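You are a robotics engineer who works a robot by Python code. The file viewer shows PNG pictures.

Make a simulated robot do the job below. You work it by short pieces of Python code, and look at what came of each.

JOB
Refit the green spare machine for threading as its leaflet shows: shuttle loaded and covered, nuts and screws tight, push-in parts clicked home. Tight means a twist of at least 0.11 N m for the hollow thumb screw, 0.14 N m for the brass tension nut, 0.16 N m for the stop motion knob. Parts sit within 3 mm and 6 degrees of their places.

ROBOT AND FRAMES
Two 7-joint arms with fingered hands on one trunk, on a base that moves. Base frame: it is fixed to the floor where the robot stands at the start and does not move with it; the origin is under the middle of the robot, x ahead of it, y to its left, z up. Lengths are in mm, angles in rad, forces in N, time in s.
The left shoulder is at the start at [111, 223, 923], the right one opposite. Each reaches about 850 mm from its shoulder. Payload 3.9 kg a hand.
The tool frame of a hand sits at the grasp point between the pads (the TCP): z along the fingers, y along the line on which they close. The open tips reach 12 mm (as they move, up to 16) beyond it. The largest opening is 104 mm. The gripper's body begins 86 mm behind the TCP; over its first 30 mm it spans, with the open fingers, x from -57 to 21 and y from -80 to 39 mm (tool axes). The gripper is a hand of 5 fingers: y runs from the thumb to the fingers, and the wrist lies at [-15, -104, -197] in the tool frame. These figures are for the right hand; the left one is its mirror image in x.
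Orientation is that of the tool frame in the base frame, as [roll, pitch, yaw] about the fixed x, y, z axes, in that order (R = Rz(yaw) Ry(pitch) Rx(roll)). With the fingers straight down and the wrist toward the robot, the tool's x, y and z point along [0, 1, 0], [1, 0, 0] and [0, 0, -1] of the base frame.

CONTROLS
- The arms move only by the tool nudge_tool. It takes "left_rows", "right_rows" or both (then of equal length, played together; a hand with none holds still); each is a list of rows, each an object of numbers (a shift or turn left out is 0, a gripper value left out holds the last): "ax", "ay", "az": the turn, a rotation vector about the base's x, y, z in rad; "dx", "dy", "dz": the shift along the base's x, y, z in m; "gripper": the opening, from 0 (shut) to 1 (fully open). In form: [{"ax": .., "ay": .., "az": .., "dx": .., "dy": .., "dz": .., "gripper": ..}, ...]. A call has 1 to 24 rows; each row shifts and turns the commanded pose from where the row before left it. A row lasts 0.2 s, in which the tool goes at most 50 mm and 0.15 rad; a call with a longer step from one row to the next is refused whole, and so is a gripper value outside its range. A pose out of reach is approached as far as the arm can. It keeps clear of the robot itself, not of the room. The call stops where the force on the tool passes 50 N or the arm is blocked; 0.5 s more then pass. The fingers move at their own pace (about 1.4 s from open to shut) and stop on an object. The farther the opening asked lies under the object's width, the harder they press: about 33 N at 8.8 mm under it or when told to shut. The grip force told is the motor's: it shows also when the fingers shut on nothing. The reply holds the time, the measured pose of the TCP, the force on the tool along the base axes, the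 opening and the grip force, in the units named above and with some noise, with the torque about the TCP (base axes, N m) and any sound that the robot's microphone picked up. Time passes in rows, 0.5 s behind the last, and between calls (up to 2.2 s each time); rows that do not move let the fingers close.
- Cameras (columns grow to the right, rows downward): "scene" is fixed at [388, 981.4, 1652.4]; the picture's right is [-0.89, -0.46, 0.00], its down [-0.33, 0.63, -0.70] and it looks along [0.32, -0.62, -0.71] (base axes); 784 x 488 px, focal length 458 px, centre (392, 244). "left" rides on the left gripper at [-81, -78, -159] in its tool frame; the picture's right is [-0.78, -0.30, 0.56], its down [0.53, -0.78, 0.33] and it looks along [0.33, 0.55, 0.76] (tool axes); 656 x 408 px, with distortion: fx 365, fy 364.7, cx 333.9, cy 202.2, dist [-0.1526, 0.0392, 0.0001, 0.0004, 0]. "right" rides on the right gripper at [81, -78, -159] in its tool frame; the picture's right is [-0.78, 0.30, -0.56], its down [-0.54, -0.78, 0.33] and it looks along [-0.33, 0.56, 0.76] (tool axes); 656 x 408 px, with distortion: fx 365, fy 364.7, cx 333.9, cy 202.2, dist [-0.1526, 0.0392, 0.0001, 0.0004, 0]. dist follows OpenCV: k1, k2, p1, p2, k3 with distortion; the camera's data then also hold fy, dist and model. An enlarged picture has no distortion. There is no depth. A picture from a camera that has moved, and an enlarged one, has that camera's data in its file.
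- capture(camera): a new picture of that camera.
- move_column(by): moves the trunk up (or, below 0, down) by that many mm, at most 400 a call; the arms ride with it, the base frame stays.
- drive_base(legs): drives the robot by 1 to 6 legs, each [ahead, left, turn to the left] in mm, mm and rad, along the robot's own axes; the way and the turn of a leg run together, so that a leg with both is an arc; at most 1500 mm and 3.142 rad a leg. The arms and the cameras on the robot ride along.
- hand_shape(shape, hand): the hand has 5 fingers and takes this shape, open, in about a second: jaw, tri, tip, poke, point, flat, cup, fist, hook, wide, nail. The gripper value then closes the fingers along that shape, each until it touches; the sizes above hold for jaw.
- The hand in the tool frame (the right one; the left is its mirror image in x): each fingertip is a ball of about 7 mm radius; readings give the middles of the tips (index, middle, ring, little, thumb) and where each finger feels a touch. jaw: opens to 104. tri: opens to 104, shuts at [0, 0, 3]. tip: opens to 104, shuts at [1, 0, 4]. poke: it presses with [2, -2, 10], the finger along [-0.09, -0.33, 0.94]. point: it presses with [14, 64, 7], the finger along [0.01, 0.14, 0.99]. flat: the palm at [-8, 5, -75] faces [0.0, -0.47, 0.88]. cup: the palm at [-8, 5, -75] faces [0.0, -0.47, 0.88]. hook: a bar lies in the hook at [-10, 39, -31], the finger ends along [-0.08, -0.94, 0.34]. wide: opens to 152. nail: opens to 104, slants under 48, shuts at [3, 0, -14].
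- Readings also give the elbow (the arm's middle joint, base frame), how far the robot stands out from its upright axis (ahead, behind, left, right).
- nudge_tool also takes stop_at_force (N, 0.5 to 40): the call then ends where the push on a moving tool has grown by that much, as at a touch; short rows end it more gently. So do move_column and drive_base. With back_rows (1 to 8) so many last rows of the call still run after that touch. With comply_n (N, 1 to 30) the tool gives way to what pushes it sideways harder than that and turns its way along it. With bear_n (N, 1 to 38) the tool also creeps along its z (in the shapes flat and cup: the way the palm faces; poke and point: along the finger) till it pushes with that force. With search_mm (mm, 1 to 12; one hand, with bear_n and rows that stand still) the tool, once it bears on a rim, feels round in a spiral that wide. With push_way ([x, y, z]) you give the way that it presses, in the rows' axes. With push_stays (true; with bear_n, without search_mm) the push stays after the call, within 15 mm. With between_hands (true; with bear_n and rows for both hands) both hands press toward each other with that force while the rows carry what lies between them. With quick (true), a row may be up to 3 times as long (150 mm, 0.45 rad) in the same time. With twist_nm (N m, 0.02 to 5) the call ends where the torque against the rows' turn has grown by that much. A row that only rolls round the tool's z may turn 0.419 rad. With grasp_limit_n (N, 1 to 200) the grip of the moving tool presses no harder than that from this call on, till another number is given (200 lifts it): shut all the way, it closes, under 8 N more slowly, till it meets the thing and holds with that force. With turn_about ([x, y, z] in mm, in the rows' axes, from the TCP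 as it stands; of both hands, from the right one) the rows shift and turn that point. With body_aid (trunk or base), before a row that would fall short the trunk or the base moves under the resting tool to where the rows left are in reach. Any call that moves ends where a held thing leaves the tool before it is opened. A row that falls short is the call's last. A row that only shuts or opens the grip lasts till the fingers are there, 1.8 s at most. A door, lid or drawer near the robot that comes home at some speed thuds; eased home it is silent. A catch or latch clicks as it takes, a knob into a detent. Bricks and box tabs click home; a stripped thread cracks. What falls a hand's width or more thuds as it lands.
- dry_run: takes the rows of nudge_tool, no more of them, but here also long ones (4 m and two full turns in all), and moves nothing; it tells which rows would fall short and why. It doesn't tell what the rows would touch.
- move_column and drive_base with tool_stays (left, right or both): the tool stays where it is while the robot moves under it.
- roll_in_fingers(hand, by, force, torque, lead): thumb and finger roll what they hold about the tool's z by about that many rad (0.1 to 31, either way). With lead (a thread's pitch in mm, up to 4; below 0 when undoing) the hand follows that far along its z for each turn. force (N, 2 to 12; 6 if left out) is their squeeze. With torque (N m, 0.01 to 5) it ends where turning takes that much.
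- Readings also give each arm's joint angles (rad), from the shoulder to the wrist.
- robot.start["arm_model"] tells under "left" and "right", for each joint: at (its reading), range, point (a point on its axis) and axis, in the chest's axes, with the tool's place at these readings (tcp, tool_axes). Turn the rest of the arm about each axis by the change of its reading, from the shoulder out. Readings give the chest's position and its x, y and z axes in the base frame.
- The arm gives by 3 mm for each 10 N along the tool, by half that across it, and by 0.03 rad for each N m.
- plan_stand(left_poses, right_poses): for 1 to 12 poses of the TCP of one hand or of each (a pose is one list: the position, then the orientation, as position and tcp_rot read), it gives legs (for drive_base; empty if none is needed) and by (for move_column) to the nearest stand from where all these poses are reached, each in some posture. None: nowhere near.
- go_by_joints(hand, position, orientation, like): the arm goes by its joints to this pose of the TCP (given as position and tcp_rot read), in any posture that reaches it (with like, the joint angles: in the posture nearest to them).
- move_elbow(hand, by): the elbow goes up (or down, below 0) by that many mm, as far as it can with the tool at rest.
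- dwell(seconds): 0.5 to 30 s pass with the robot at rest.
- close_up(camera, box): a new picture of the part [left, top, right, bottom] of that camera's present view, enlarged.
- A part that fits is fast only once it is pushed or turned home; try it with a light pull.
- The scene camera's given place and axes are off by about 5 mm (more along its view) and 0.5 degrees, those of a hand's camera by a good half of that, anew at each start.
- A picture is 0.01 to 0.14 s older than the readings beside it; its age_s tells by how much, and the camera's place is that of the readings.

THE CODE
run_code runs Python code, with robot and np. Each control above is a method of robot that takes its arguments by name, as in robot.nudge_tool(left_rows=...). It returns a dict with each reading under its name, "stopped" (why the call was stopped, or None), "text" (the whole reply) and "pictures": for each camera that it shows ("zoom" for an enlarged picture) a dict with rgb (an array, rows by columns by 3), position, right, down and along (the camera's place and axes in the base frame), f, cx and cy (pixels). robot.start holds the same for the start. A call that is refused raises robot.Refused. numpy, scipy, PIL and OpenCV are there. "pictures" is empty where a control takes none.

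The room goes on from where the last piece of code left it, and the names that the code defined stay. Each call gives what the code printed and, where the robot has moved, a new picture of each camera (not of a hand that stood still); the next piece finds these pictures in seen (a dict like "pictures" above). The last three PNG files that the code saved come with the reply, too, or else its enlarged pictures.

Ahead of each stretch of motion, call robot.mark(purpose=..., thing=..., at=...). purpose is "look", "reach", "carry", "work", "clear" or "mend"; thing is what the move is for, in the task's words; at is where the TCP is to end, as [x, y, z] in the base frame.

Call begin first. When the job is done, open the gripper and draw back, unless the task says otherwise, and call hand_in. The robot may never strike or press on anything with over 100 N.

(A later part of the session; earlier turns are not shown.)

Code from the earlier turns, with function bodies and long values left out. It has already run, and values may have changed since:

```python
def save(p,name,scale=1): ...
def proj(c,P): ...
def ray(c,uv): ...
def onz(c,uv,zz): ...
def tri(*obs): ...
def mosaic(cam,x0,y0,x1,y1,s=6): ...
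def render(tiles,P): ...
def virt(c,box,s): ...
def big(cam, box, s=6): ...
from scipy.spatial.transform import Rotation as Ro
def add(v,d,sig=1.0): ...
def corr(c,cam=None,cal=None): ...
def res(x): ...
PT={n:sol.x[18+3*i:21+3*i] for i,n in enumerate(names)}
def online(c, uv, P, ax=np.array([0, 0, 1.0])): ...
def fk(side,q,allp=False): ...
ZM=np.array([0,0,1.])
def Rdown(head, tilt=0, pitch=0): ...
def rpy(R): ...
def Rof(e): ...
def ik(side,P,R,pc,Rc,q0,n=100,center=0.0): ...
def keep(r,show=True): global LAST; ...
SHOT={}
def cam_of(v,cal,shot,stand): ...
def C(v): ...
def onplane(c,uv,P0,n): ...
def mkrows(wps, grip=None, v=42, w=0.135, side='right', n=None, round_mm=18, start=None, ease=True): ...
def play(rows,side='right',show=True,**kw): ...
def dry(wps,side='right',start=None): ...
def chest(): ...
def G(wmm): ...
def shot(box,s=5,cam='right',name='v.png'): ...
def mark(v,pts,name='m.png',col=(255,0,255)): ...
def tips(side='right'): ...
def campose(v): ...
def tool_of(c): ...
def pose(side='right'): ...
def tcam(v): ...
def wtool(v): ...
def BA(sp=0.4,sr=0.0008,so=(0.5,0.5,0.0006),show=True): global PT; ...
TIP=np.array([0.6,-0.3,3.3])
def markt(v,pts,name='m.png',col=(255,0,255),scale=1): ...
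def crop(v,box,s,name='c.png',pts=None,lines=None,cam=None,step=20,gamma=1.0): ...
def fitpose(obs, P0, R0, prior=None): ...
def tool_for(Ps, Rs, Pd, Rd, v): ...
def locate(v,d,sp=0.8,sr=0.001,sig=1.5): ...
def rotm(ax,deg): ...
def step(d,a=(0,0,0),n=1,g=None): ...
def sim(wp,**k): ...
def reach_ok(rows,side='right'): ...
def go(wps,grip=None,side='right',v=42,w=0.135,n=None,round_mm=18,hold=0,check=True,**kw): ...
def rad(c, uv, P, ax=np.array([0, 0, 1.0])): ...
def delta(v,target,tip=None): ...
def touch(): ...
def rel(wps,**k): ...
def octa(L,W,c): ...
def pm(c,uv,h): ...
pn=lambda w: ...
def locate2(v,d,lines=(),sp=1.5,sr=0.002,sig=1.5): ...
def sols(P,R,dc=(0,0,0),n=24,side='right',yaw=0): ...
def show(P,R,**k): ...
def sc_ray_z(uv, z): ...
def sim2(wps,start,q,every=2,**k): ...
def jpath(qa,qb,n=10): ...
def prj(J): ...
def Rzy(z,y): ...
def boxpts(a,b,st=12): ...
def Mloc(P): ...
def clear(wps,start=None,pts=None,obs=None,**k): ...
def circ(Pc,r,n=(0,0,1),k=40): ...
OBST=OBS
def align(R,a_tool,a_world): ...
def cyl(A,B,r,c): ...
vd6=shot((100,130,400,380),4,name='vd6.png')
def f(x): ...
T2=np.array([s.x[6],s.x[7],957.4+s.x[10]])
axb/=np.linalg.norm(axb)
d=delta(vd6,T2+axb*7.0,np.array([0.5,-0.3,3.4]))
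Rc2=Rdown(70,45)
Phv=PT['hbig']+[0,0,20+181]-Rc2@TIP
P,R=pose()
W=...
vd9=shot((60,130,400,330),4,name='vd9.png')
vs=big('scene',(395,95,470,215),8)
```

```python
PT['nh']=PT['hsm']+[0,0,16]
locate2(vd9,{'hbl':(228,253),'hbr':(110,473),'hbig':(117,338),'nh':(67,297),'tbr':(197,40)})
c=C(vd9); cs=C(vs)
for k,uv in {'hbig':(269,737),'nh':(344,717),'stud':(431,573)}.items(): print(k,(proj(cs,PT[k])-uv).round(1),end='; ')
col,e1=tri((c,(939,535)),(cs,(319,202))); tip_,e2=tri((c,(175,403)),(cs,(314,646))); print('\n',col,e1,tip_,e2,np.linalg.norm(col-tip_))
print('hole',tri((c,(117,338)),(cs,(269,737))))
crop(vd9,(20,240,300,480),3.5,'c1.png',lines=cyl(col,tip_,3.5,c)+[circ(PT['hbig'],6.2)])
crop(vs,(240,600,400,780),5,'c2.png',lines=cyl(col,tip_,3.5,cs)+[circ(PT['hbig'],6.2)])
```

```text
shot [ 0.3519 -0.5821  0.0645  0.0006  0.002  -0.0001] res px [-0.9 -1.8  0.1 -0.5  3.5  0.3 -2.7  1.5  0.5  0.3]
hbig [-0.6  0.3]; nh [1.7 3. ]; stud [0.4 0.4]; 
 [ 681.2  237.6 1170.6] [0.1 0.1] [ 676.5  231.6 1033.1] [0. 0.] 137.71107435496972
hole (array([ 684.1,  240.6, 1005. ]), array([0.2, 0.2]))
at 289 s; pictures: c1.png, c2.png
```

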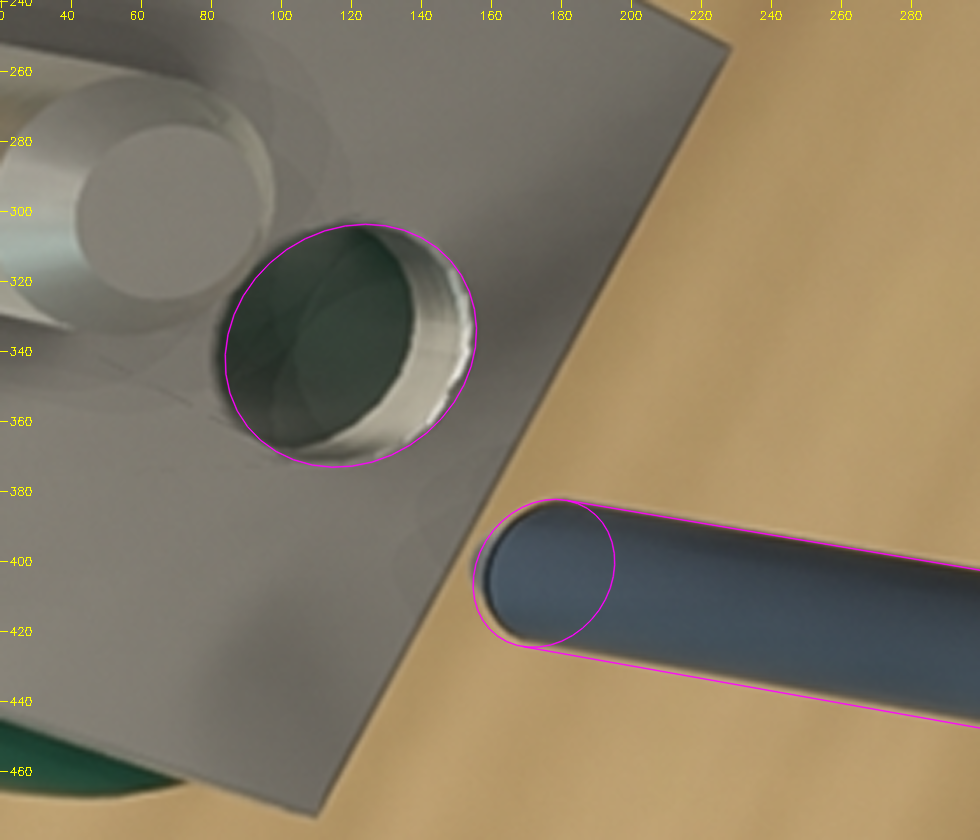

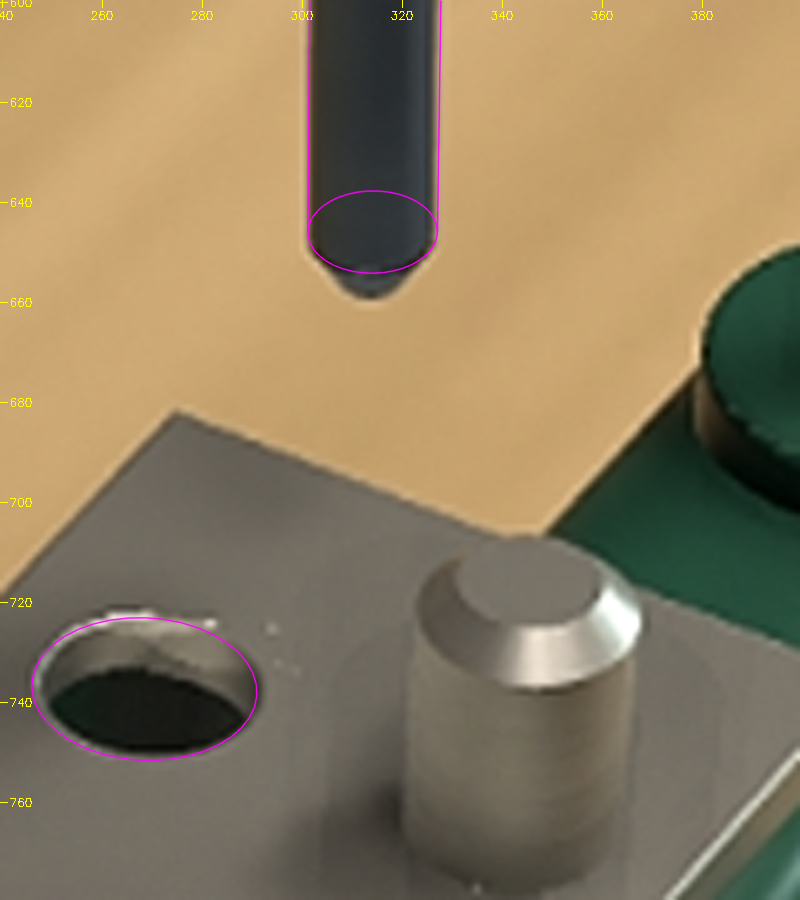

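```python
def relmove(v,Ps,D,Pd):
    # shift and turn for the TCP so that the held point Ps goes to Pd while the part turns by D
    Pw,Rw=wtool(v); return Pd+D@(Pw-Ps)-Pw, Ro.from_matrix(D).as_rotvec()
axw=(tip_-col)/np.linalg.norm(tip_-col); D=align(np.eye(3),axw,-ZM)
dT,aT=relmove(vd9,tip_,D,np.array([684.2,240.7,1005.1+11])); print(dT,aT)
r=play(step([dT[0],dT[1],dT[2]*0.4],aT,n=2)+step([0,0,dT[2]*0.6],n=2)); touch()
vd10=shot((40,130,400,330),4,name='vd10.png')
vs=big('scene',(395,95,470,215),8); save(vs,'vs.png')
```

```text
[  1.655396     1.38348425 -16.76615338] [ 0.04359175 -0.03414687  0.        ]
t 290.0 P [684.1, 242.2, 1192.1] rot [3.062, 0.805, 2.734] F [0.2, -0.3, -0.3] T [0.03, -0.01, 0.05] w 3.2 g 4.0 | stop: None | ["right joints allow a turn about the tool's z of: [3.316, -2.618]"]
   tips [[1.2, 7.8, 4.5], [1.0, -10.5, 2.8]] touch [[1.2, 2.5, 3.1], None, None, None, [1.3, -4.3, 3.1]]
at 290 s; pictures: scene, right, vd10.png, vs.png
```

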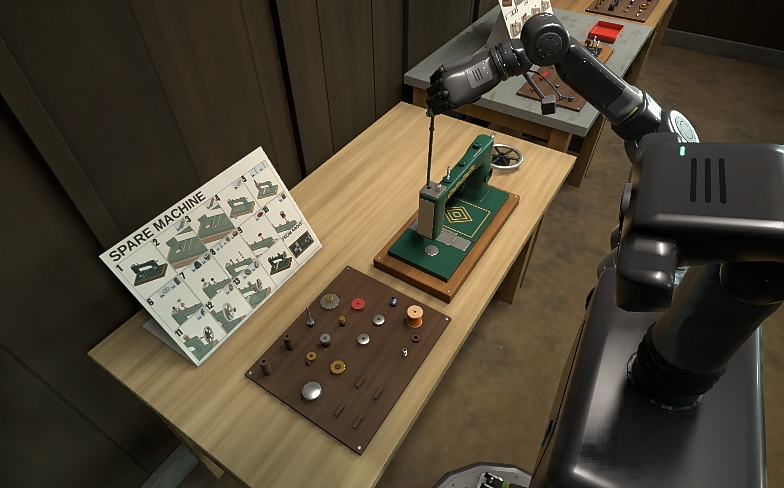

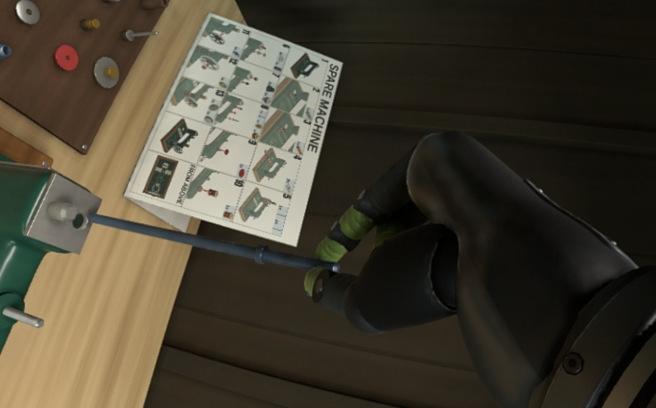

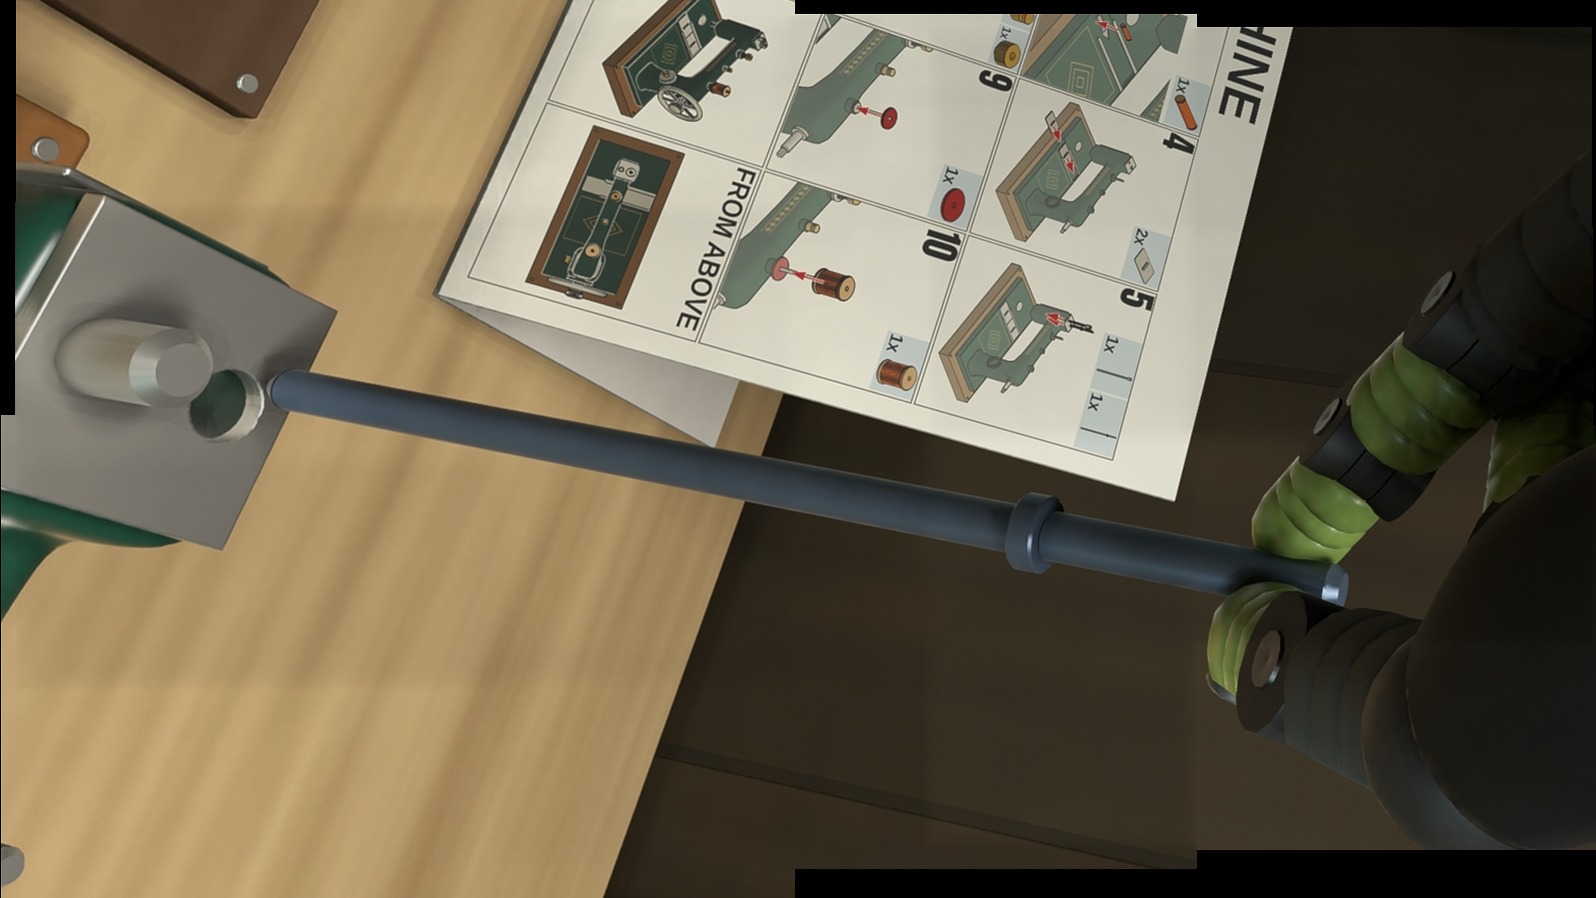

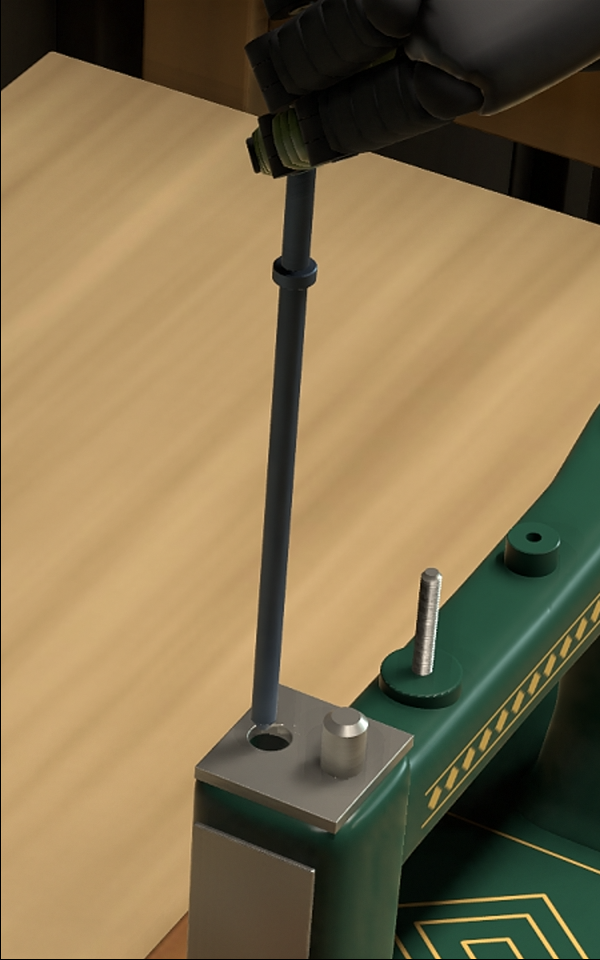

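```python
PT['nh']=np.array([660.9,243.0,1021.9])
locate2(vd10,{'hbl':(337,312),'hbr':(222,549),'hbig':(227,405),'nh':(181,369),'tbr':(247,83),'hfl':(104,197),'sbl':(45,150)})
c=C(vd10); cs=C(vs)
col,e1=tri((c,(1042,534)),(cs,(295,268))); tip_,e2=tri((c,(288,390)),(cs,(264,715))); print(col,e1,tip_,e2,np.linalg.norm(col-tip_))
print('hole',tri((c,(227,405)),(cs,(269,737))))
vd11=shot((40,130,400,330),4,name=None); SHOT[vd11['shot']]=SHOT[vd10['shot']]; vs3=big('scene',(395,95,470,215),8)
crop(vd11,(120,300,400,500),3.5,'c1.png',lines=cyl(col,tip_,3.5,c)+[circ(PT['hbig'],6.2)])
crop(vs3,(220,640,380,780),5,'c2.png',lines=cyl(col,tip_,3.5,cs)+[circ(PT['hbig'],6.2)])
```

```text
shot [-0.7047  0.3983 -1.5455  0.0001  0.0018 -0.0021] res px [-0.5 -2.7  0.5  0.6  3.2  1.7 -0.5 -1.4 -0.3  1.  -2.9  1.4  1.  -0.4]
[ 684.5  241.9 1153. ] [0.6 0.6] [ 684.3  245.  1015.8] [0.2 0.2] 137.2351631324859
hole (array([ 684. ,  240.9, 1005.2]), array([0.2, 0.2]))
at 290 s; pictures: c1.png, c2.png
```

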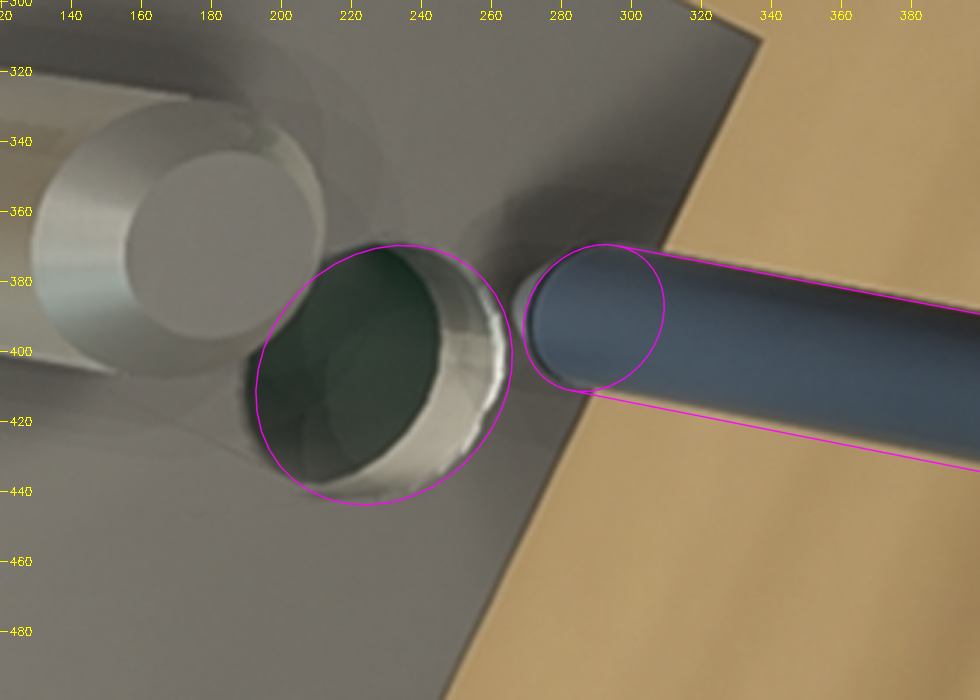

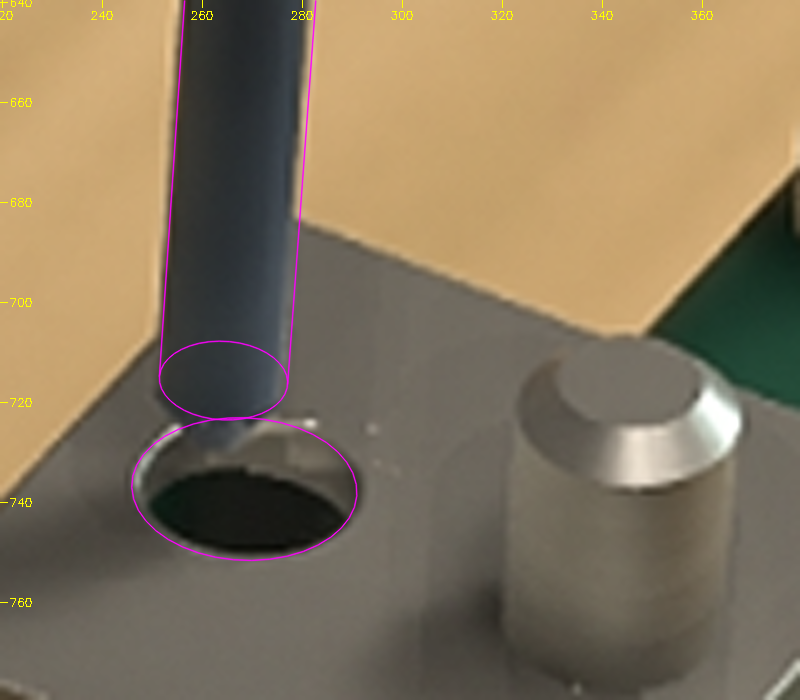

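```python
r=play(step([-0.3,-0.3,-3],[-0.018,0,0],n=3)+[{}]); touch()
vd12=shot((40,130,400,330),4,name=None); vs=big('scene',(395,95,470,215),8)
crop(vd12,(120,280,400,560),3,'c1.png'); crop(vs,(220,640,380,780),5,'c2.png')
```

```text
t 290.9 P [683.0, 242.0, 1189.9] rot [3.086, 0.812, 2.751] F [-0.3, -0.8, -0.6] T [0.02, -0.03, 0.03] w 3.2 g 5.0 | stop: None | ["right joints allow a turn about the tool's z of: [3.316, -2.618]"]
   tips [[1.2, 7.8, 4.5], [1.0, -10.5, 2.8]] touch [[1.2, 2.3, 4.1], None, None, None, [1.4, -4.9, 2.9]]
at 291 s; pictures: scene, c1.png, c2.png
```

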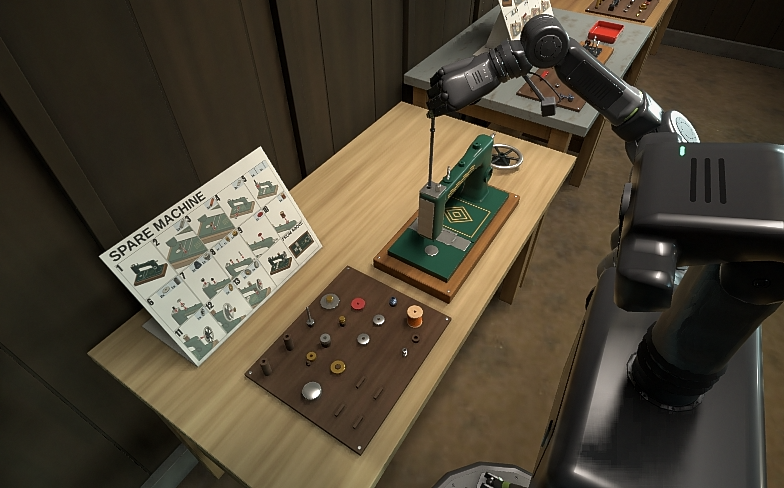

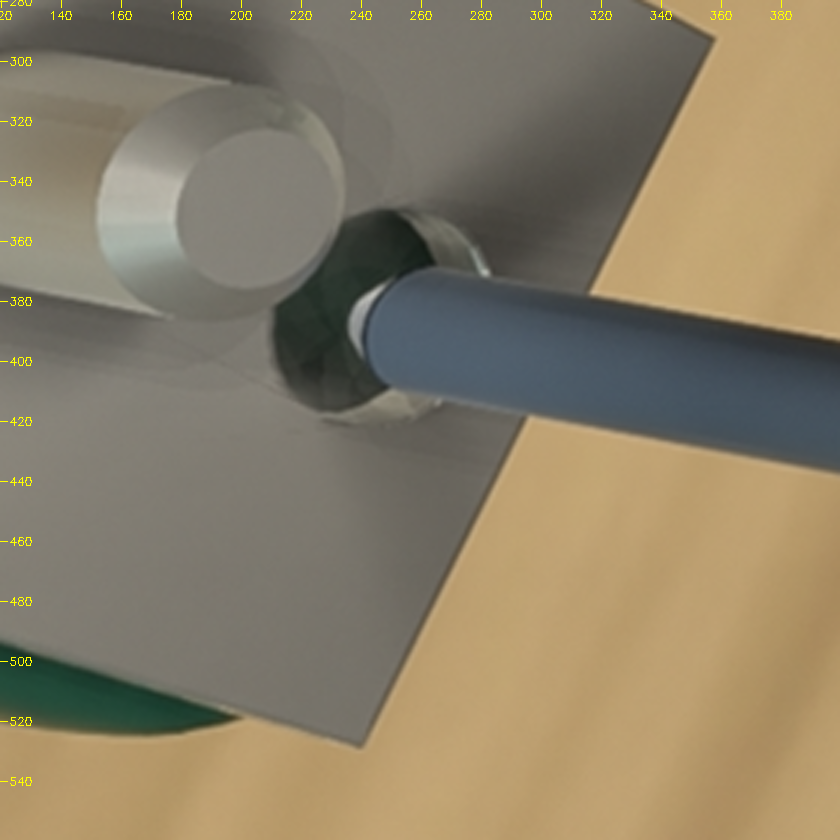

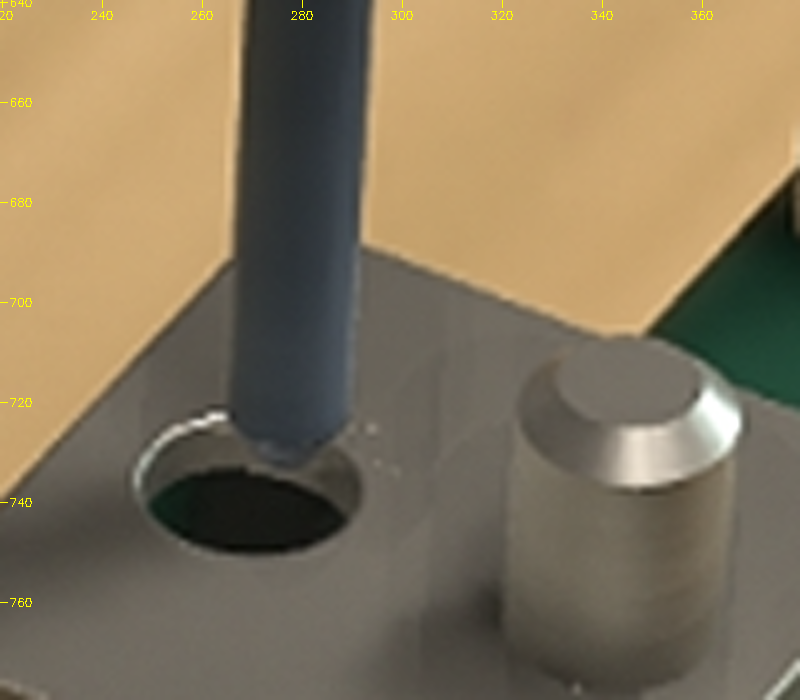

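```python
r=play(step([0.4,0,-16],n=3)+step([0,0,-34],n=8),stop_at_force=2.2); touch()
if not r['stopped']:
    r=play(step([0,0,-100],n=10),stop_at_force=2.5); touch()
vd13=shot((150,130,400,380),4,name='vd13.png')
vs=big('scene',(400,150,470,260),8); save(vs,'vs.png')
```

```text
t 293.2 P [684.8, 241.4, 1156.5] rot [3.088, 0.812, 2.751] F [-0.2, 0.6, 0.3] T [-0.03, -0.02, -0.03] w 3.7 g 4.2 | stop: stopped in row 9 (right hand): the force on the tool changed by as much as was asked; the commanded pose now lies on the row's line, as far along as the tool got | ["right joints allow a turn about the tool's z of: [3.142, -2.618]", "stopped in row 9 (right hand): the force on the tool changed by as much as was asked; the commanded pose now lies on the row's line, as far along as the tool got"]
   tips [[1.2, 7.8, 4.5], [-0.8, -8.9, 2.1]] touch [[1.0, 3.0, 3.7], None, None, None, [-0.5, -3.7, 2.4]]
at 293 s; pictures: scene, right, vd13.png, vs.png
```

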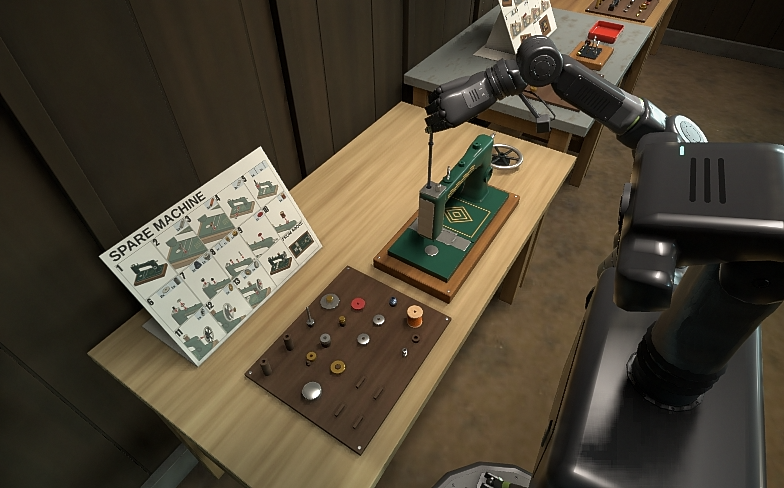

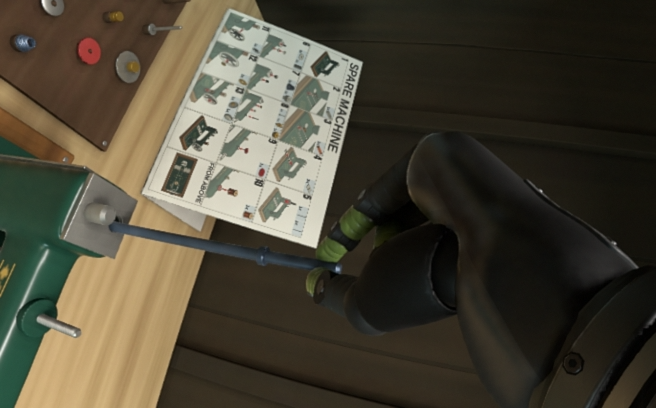

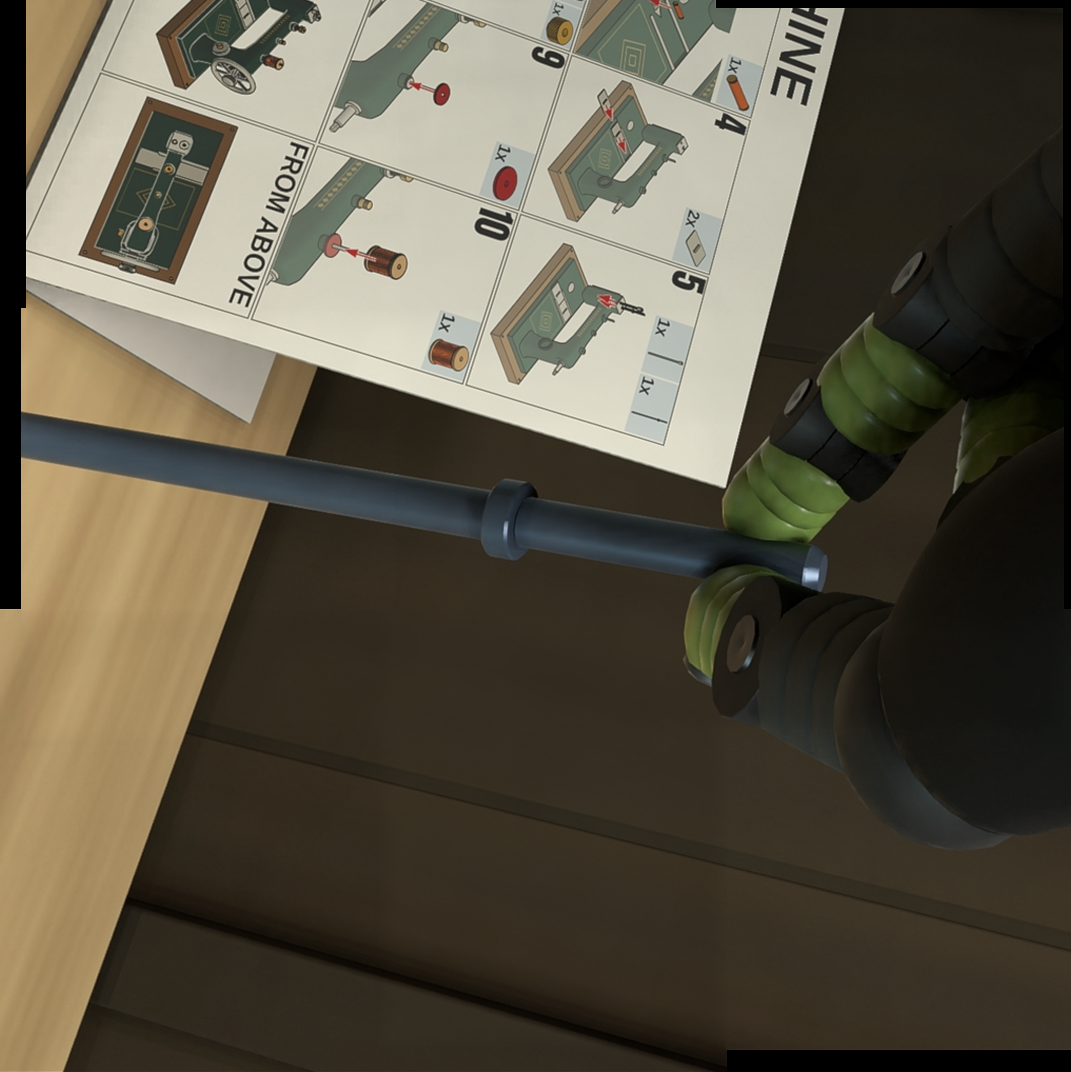

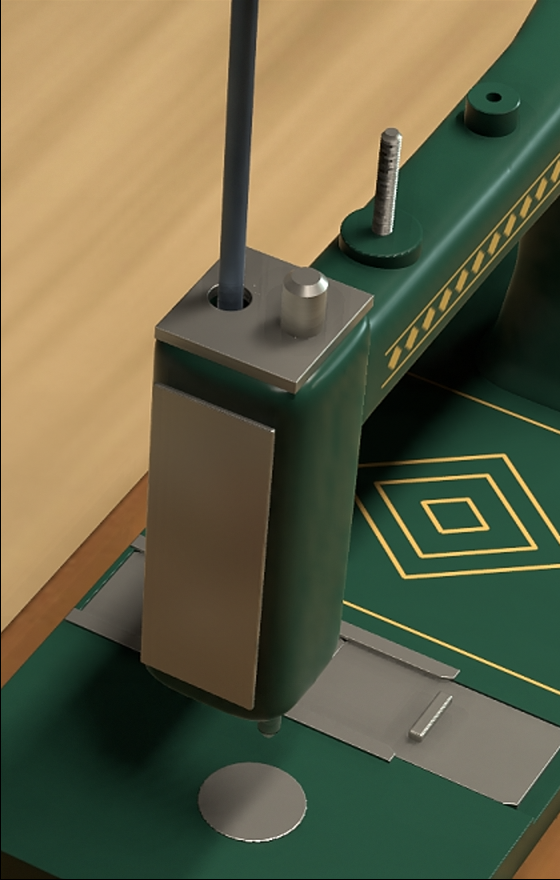

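```python
vd14=shot((40,130,400,330),4,name='vd14.png'); vs=big('scene',(395,95,470,215),8)
crop(vd14,(260,320,560,580),3,'c1.png',gamma=0.7); crop(vs,(220,640,380,780),5,'c2.png',gamma=0.7); save(vs,'vs.png')
```

```text
at 293 s; pictures: c1.png, c2.png, vs.png
```

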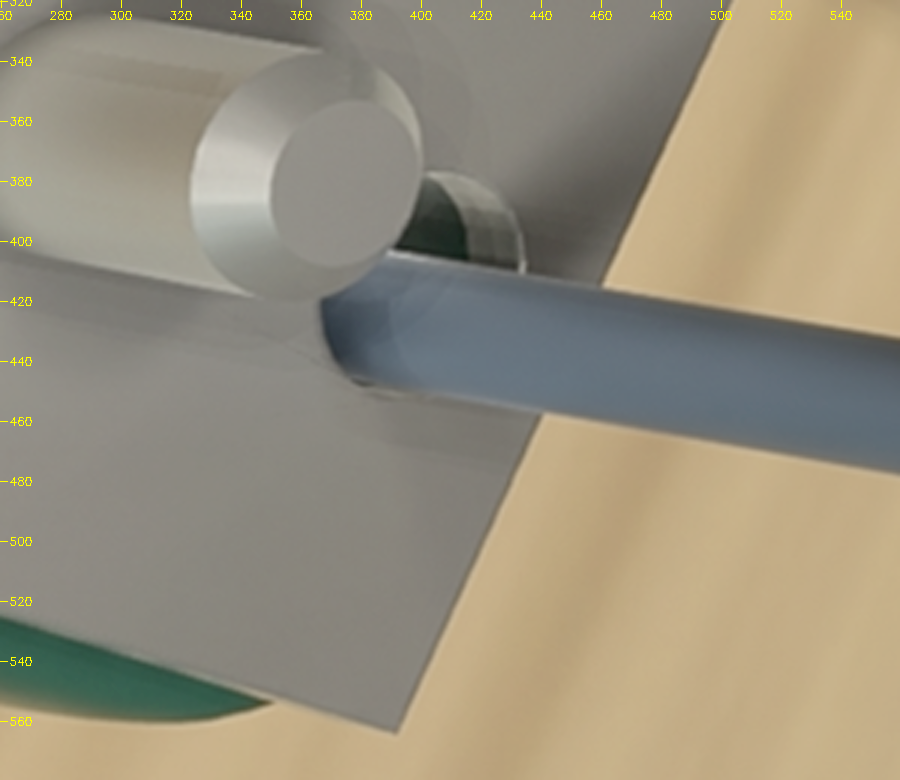

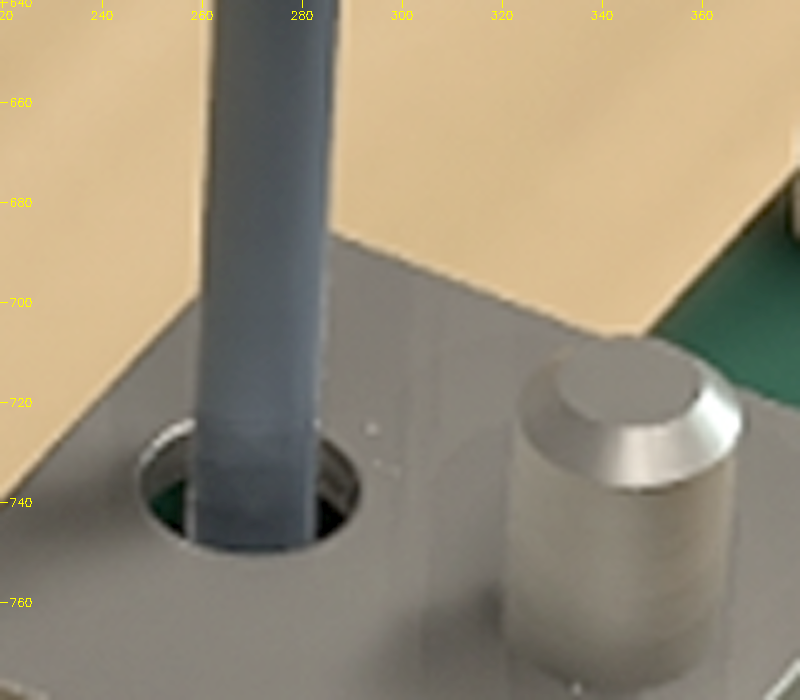

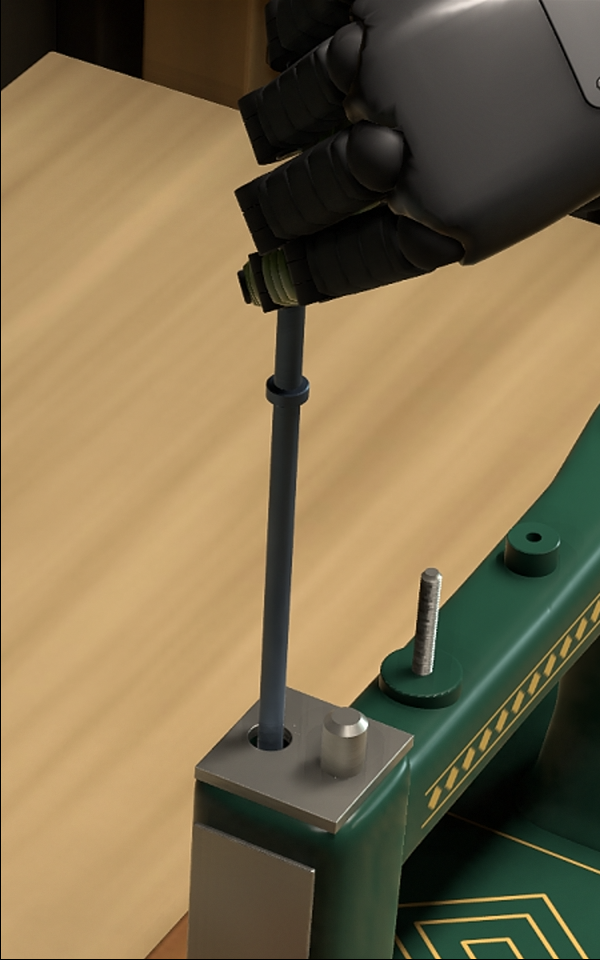

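```python
r=play(step([0,0,2.5],[0.004,0.001,0],n=1)+step([-0.3,0,0],[0.009,0.003,0],n=2)+[{}]); touch()
vd15=shot((80,170,200,290),5,name='c1.png')
r=play(step([0,0,-18],n=5),stop_at_force=2.2); touch()
if not r['stopped']:
    r=play(step([0,0,-100],n=10),stop_at_force=2.5); touch()
vd16=shot((150,130,400,380),4,name='vd16.png')
vs=big('scene',(400,150,470,260),8); save(vs,'vs.png')
```

```text
t 294.1 P [683.9, 241.5, 1159.5] rot [3.08, 0.807, 2.746] F [-0.7, 0.1, -1.0] T [0.01, 0.01, 0.03] w 3.7 g 4.9 | stop: None | ["right joints allow a turn about the tool's z of: [3.142, -2.618]"]
   tips [[1.2, 7.8, 4.5], [-0.8, -8.9, 2.1]] touch [[1.4, 2.8, 3.9], None, None, None, [0.2, -4.7, 3.3]]
t 295.6 P [682.7, 241.6, 1141.0] rot [3.08, 0.807, 2.746] F [-0.9, 0.0, -0.7] T [0.03, 0.0, 0.0] w 3.7 g 4.4 | stop: None | ["right joints allow a turn about the tool's z of: [3.142, -2.618]"]
   tips [[1.2, 7.8, 4.5], [-0.8, -8.9, 2.1]] touch [[1.1, 3.5, 4.2], None, None, None, [0.1, -3.3, 3.8]]
t 300.0 P [684.0, 241.3, 1040.6] rot [3.073, 0.804, 2.741] F [-0.3, -0.2, -0.9] T [0.01, 0.05, -0.05] w 4.2 g 4.6 | stop: None | ["right joints allow a turn about the tool's z of: [0.349, -2.793]"]
   tips [[1.2, 7.8, 4.5], [1.1, -8.9, 2.6]] touch [[1.6, 3.3, 4.6], None, None, None, [0.6, -4.6, 3.0]]
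at 300 s; pictures: scene, right, c1.png, vd16.png, vs.png
```

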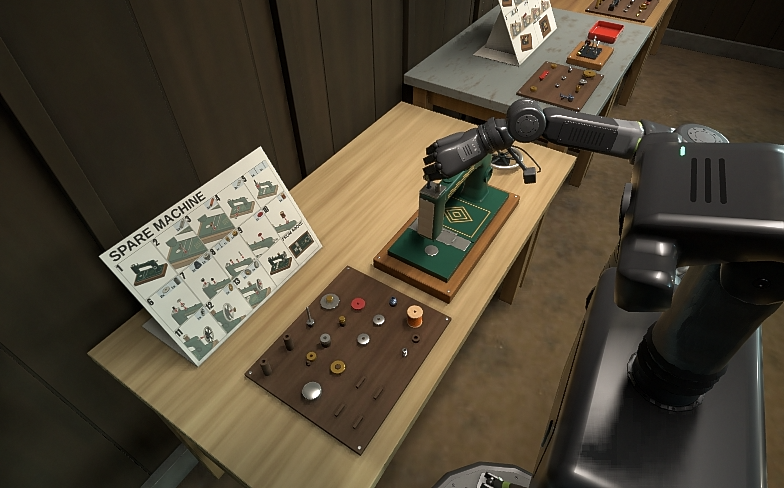

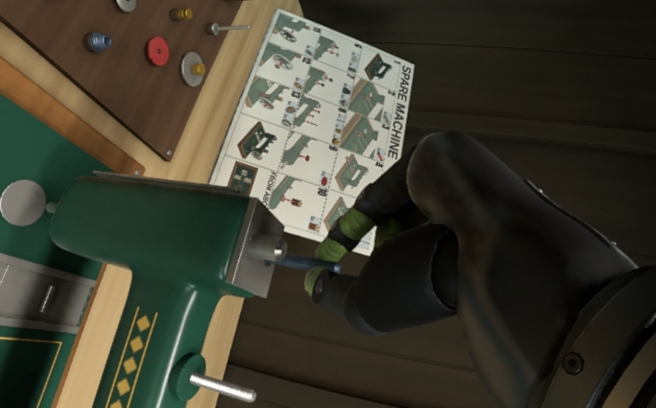

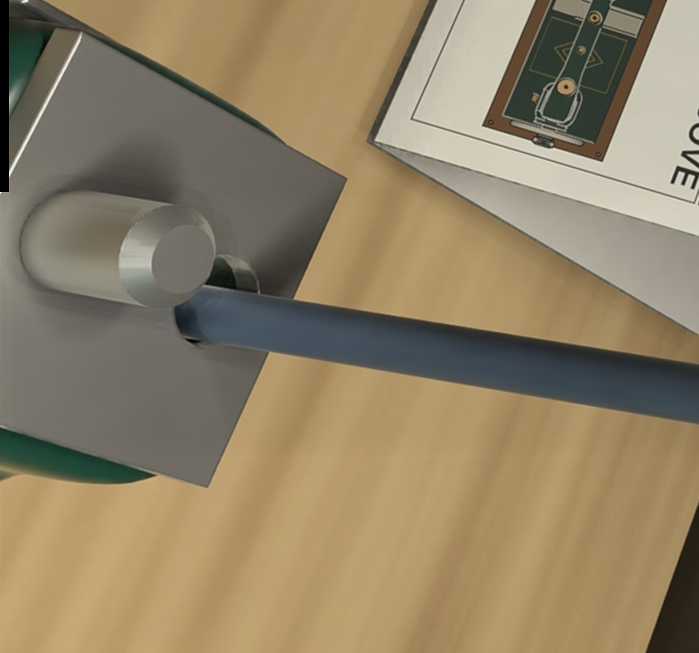

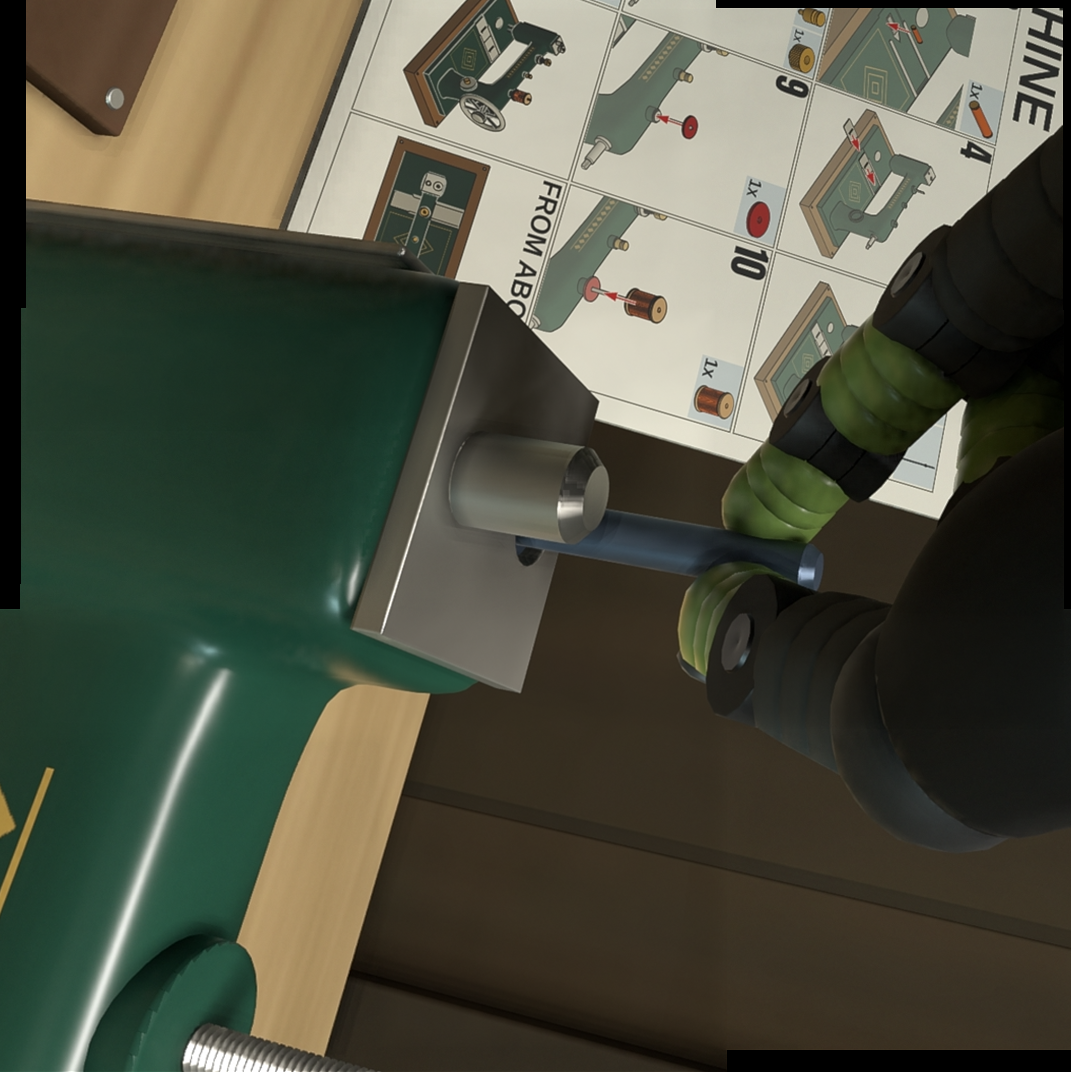

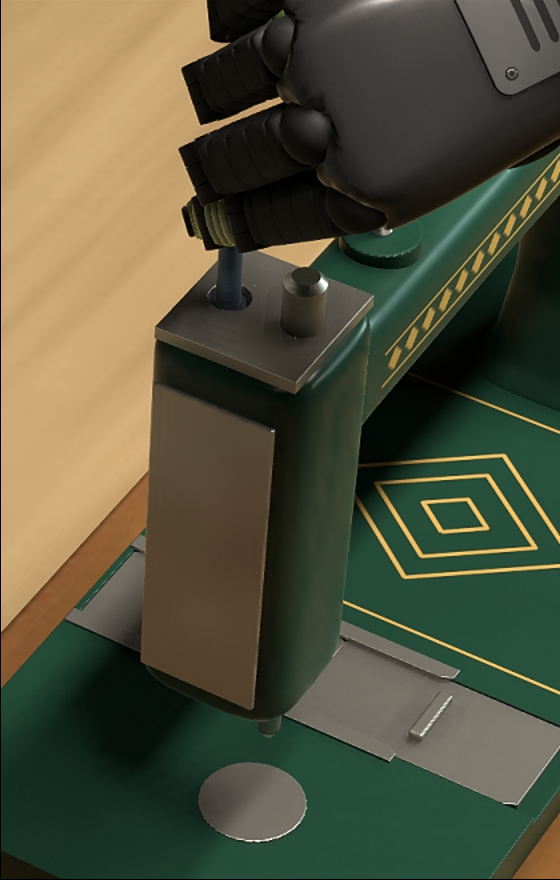

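```python
r=play(step([0,0,-18],n=3)+step([0,0,-10],n=4),stop_at_force=2.5); touch()
vd17=shot((200,170,400,380),4,name='vd17.png')
vs=big('scene',(400,150,470,260),8); save(vs,'vs.png')
```

```text
t 302.2 P [682.5, 241.7, 1016.9] rot [3.073, 0.802, 2.742] F [0.0, 0.6, 0.3] T [0.0, 0.02, 0.0] w 2.2 g 4.7 | stop: stopped in row 7 (right hand): the force on the tool changed by as much as was asked; the commanded pose now lies on the row's line, as far along as the tool got | ["right joints allow a turn about the tool's z of: [0.349, -2.967]", "stopped in row 7 (right hand): the force on the tool changed by as much as was asked; the commanded pose now lies on the row's line, as far along as the tool got"]
   tips [[1.0, 7.5, 4.2], [-0.3, -10.7, 3.2]] touch [[1.8, 1.9, 3.6], None, None, None, [1.6, -4.0, 3.1]]
at 302 s; pictures: scene, right, vd17.png, vs.png
```

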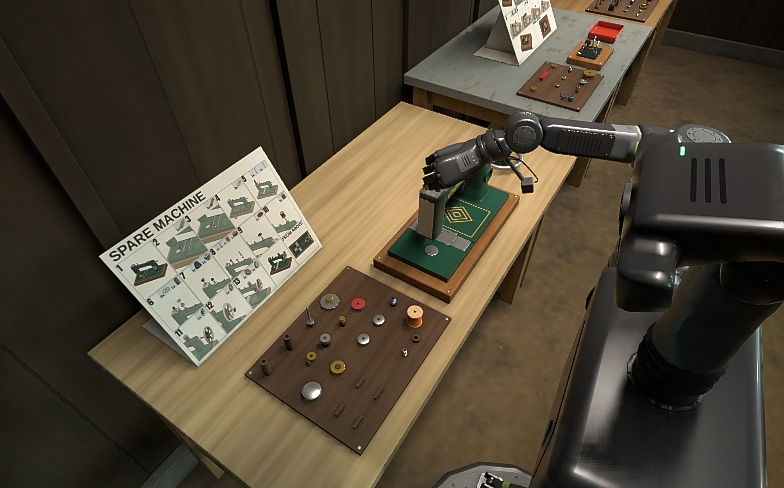

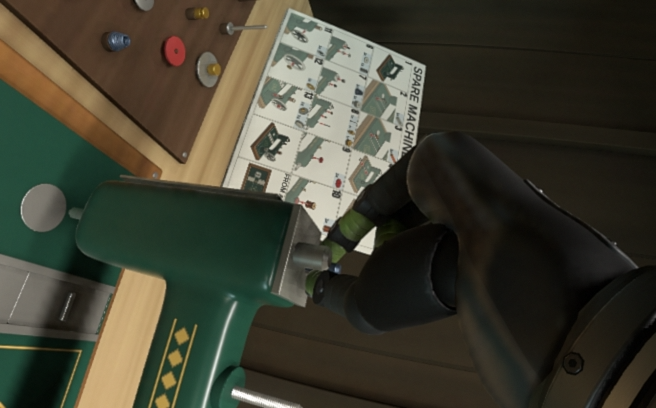

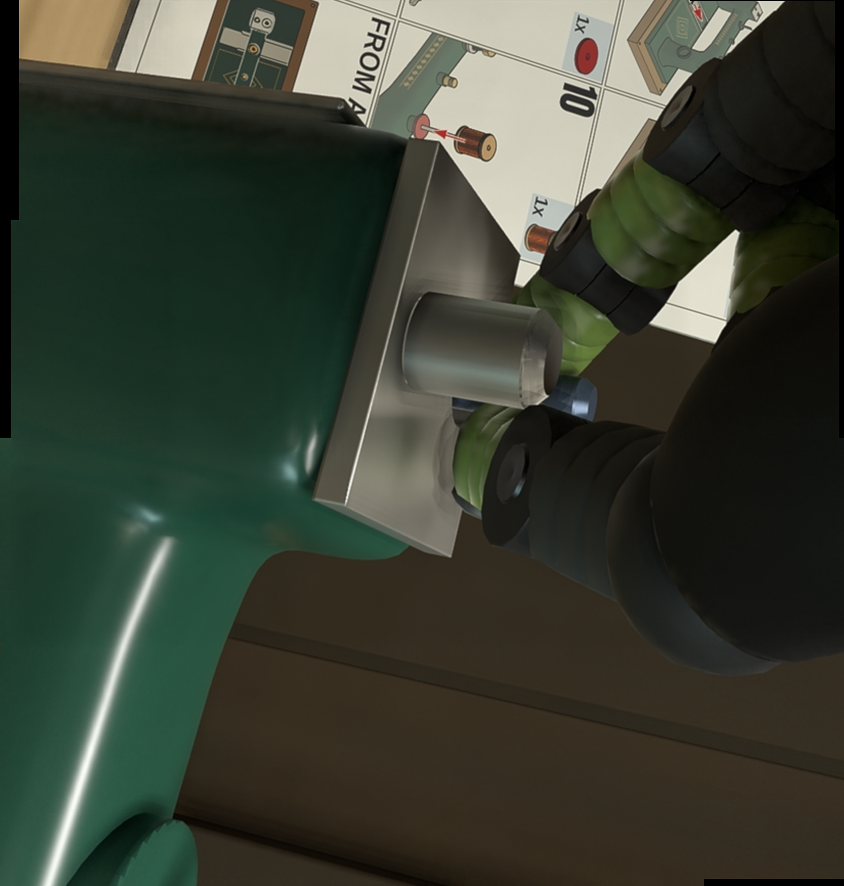

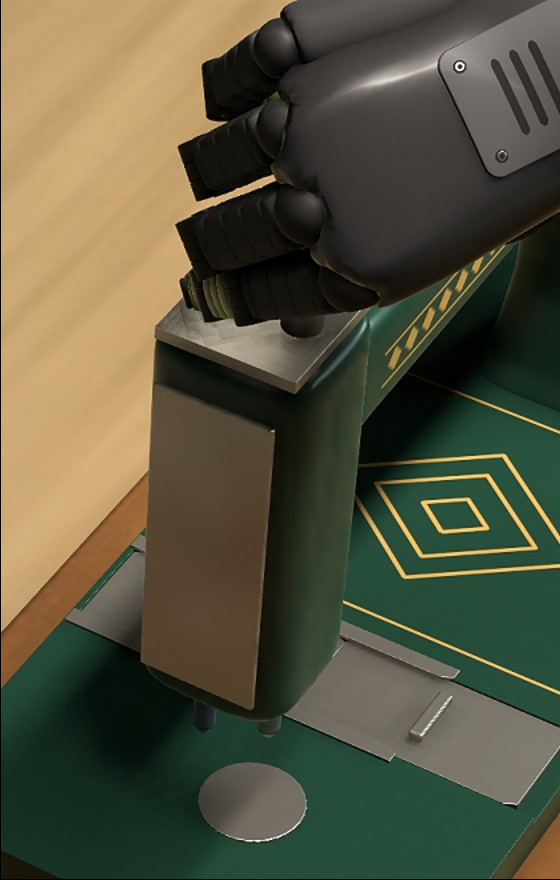

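```python
robot.mark(purpose='clear',thing='presser bar',at=[682,245,1050])
r=play([{'gripper':G(22)}])
P,R=pose(); R5=Rdown(5)
OBST['head']=((42,38,55),(91,88,214))
W=[(P+[0,0,30],None),([690,330,1050],Rdown(45,22)),([694,430,950],Rdown(15,3)),(PT['d1']+[0,-3,60],R5),(PT['d1']+[0,0,30],None)]
clear(W[1:],start=(W[0][0],R))
robot.mark(purpose='reach',thing='tension disc',at=PT['d1'].round().tolist())
r=go(W,grip=[(0.3,G(40))]); touch()
ve1=shot((130,130,420,400),4,name=None); mark(ve1,{k:PT[k] for k in ['d1','d2','guide','scr','wash','felt','spr','bee','nut']},'m.png')
vs=big('scene',(410,165,460,255),10); save(vs,'vs.png')
```

```text
t 303.9 P [682.5, 241.7, 1016.9] rot [3.073, 0.802, 2.742] F [0.6, 0.0, -0.2] T [-0.05, -0.01, 0.03] w 19.8 g 0.1 | stop: None | ["right joints allow a turn about the tool's z of: [0.349, -2.967]"]
clearance {'head': (17.1, array([ 683.,  245., 1046.]), array([ 28., -25., -20.]))}
t 308.1 P [694.6, 462.9, 814.6] rot [-3.141, 0.009, 1.657] F [0.2, -0.4, 0.0] T [0.02, 0.0, -0.02] w 36.9 g 0.1 | stop: None | ["right joints allow a turn about the tool's z of: [1.92, -3.84]"]
  err [ 0.7 -1.1  1.6] [-0.005  0.001 -0.001] q [1.243, 0.974, -1.599, 2.08, 0.585, -1.119, 1.258] elb [452.4, 179.0, 1074.0]
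   tips [[-0.2, 27.4, 4.6], [-0.1, -27.4, 3.0]] touch None
d1 [756.1 605.5]; d2 [442.1 337.4]; guide [765.1  78.9]; felt [975.3 349.7]; spr [  43.4 1089.9]; bee [1072.4  834.8];
at 308 s; pictures: scene, right, m.png, vs.png
```

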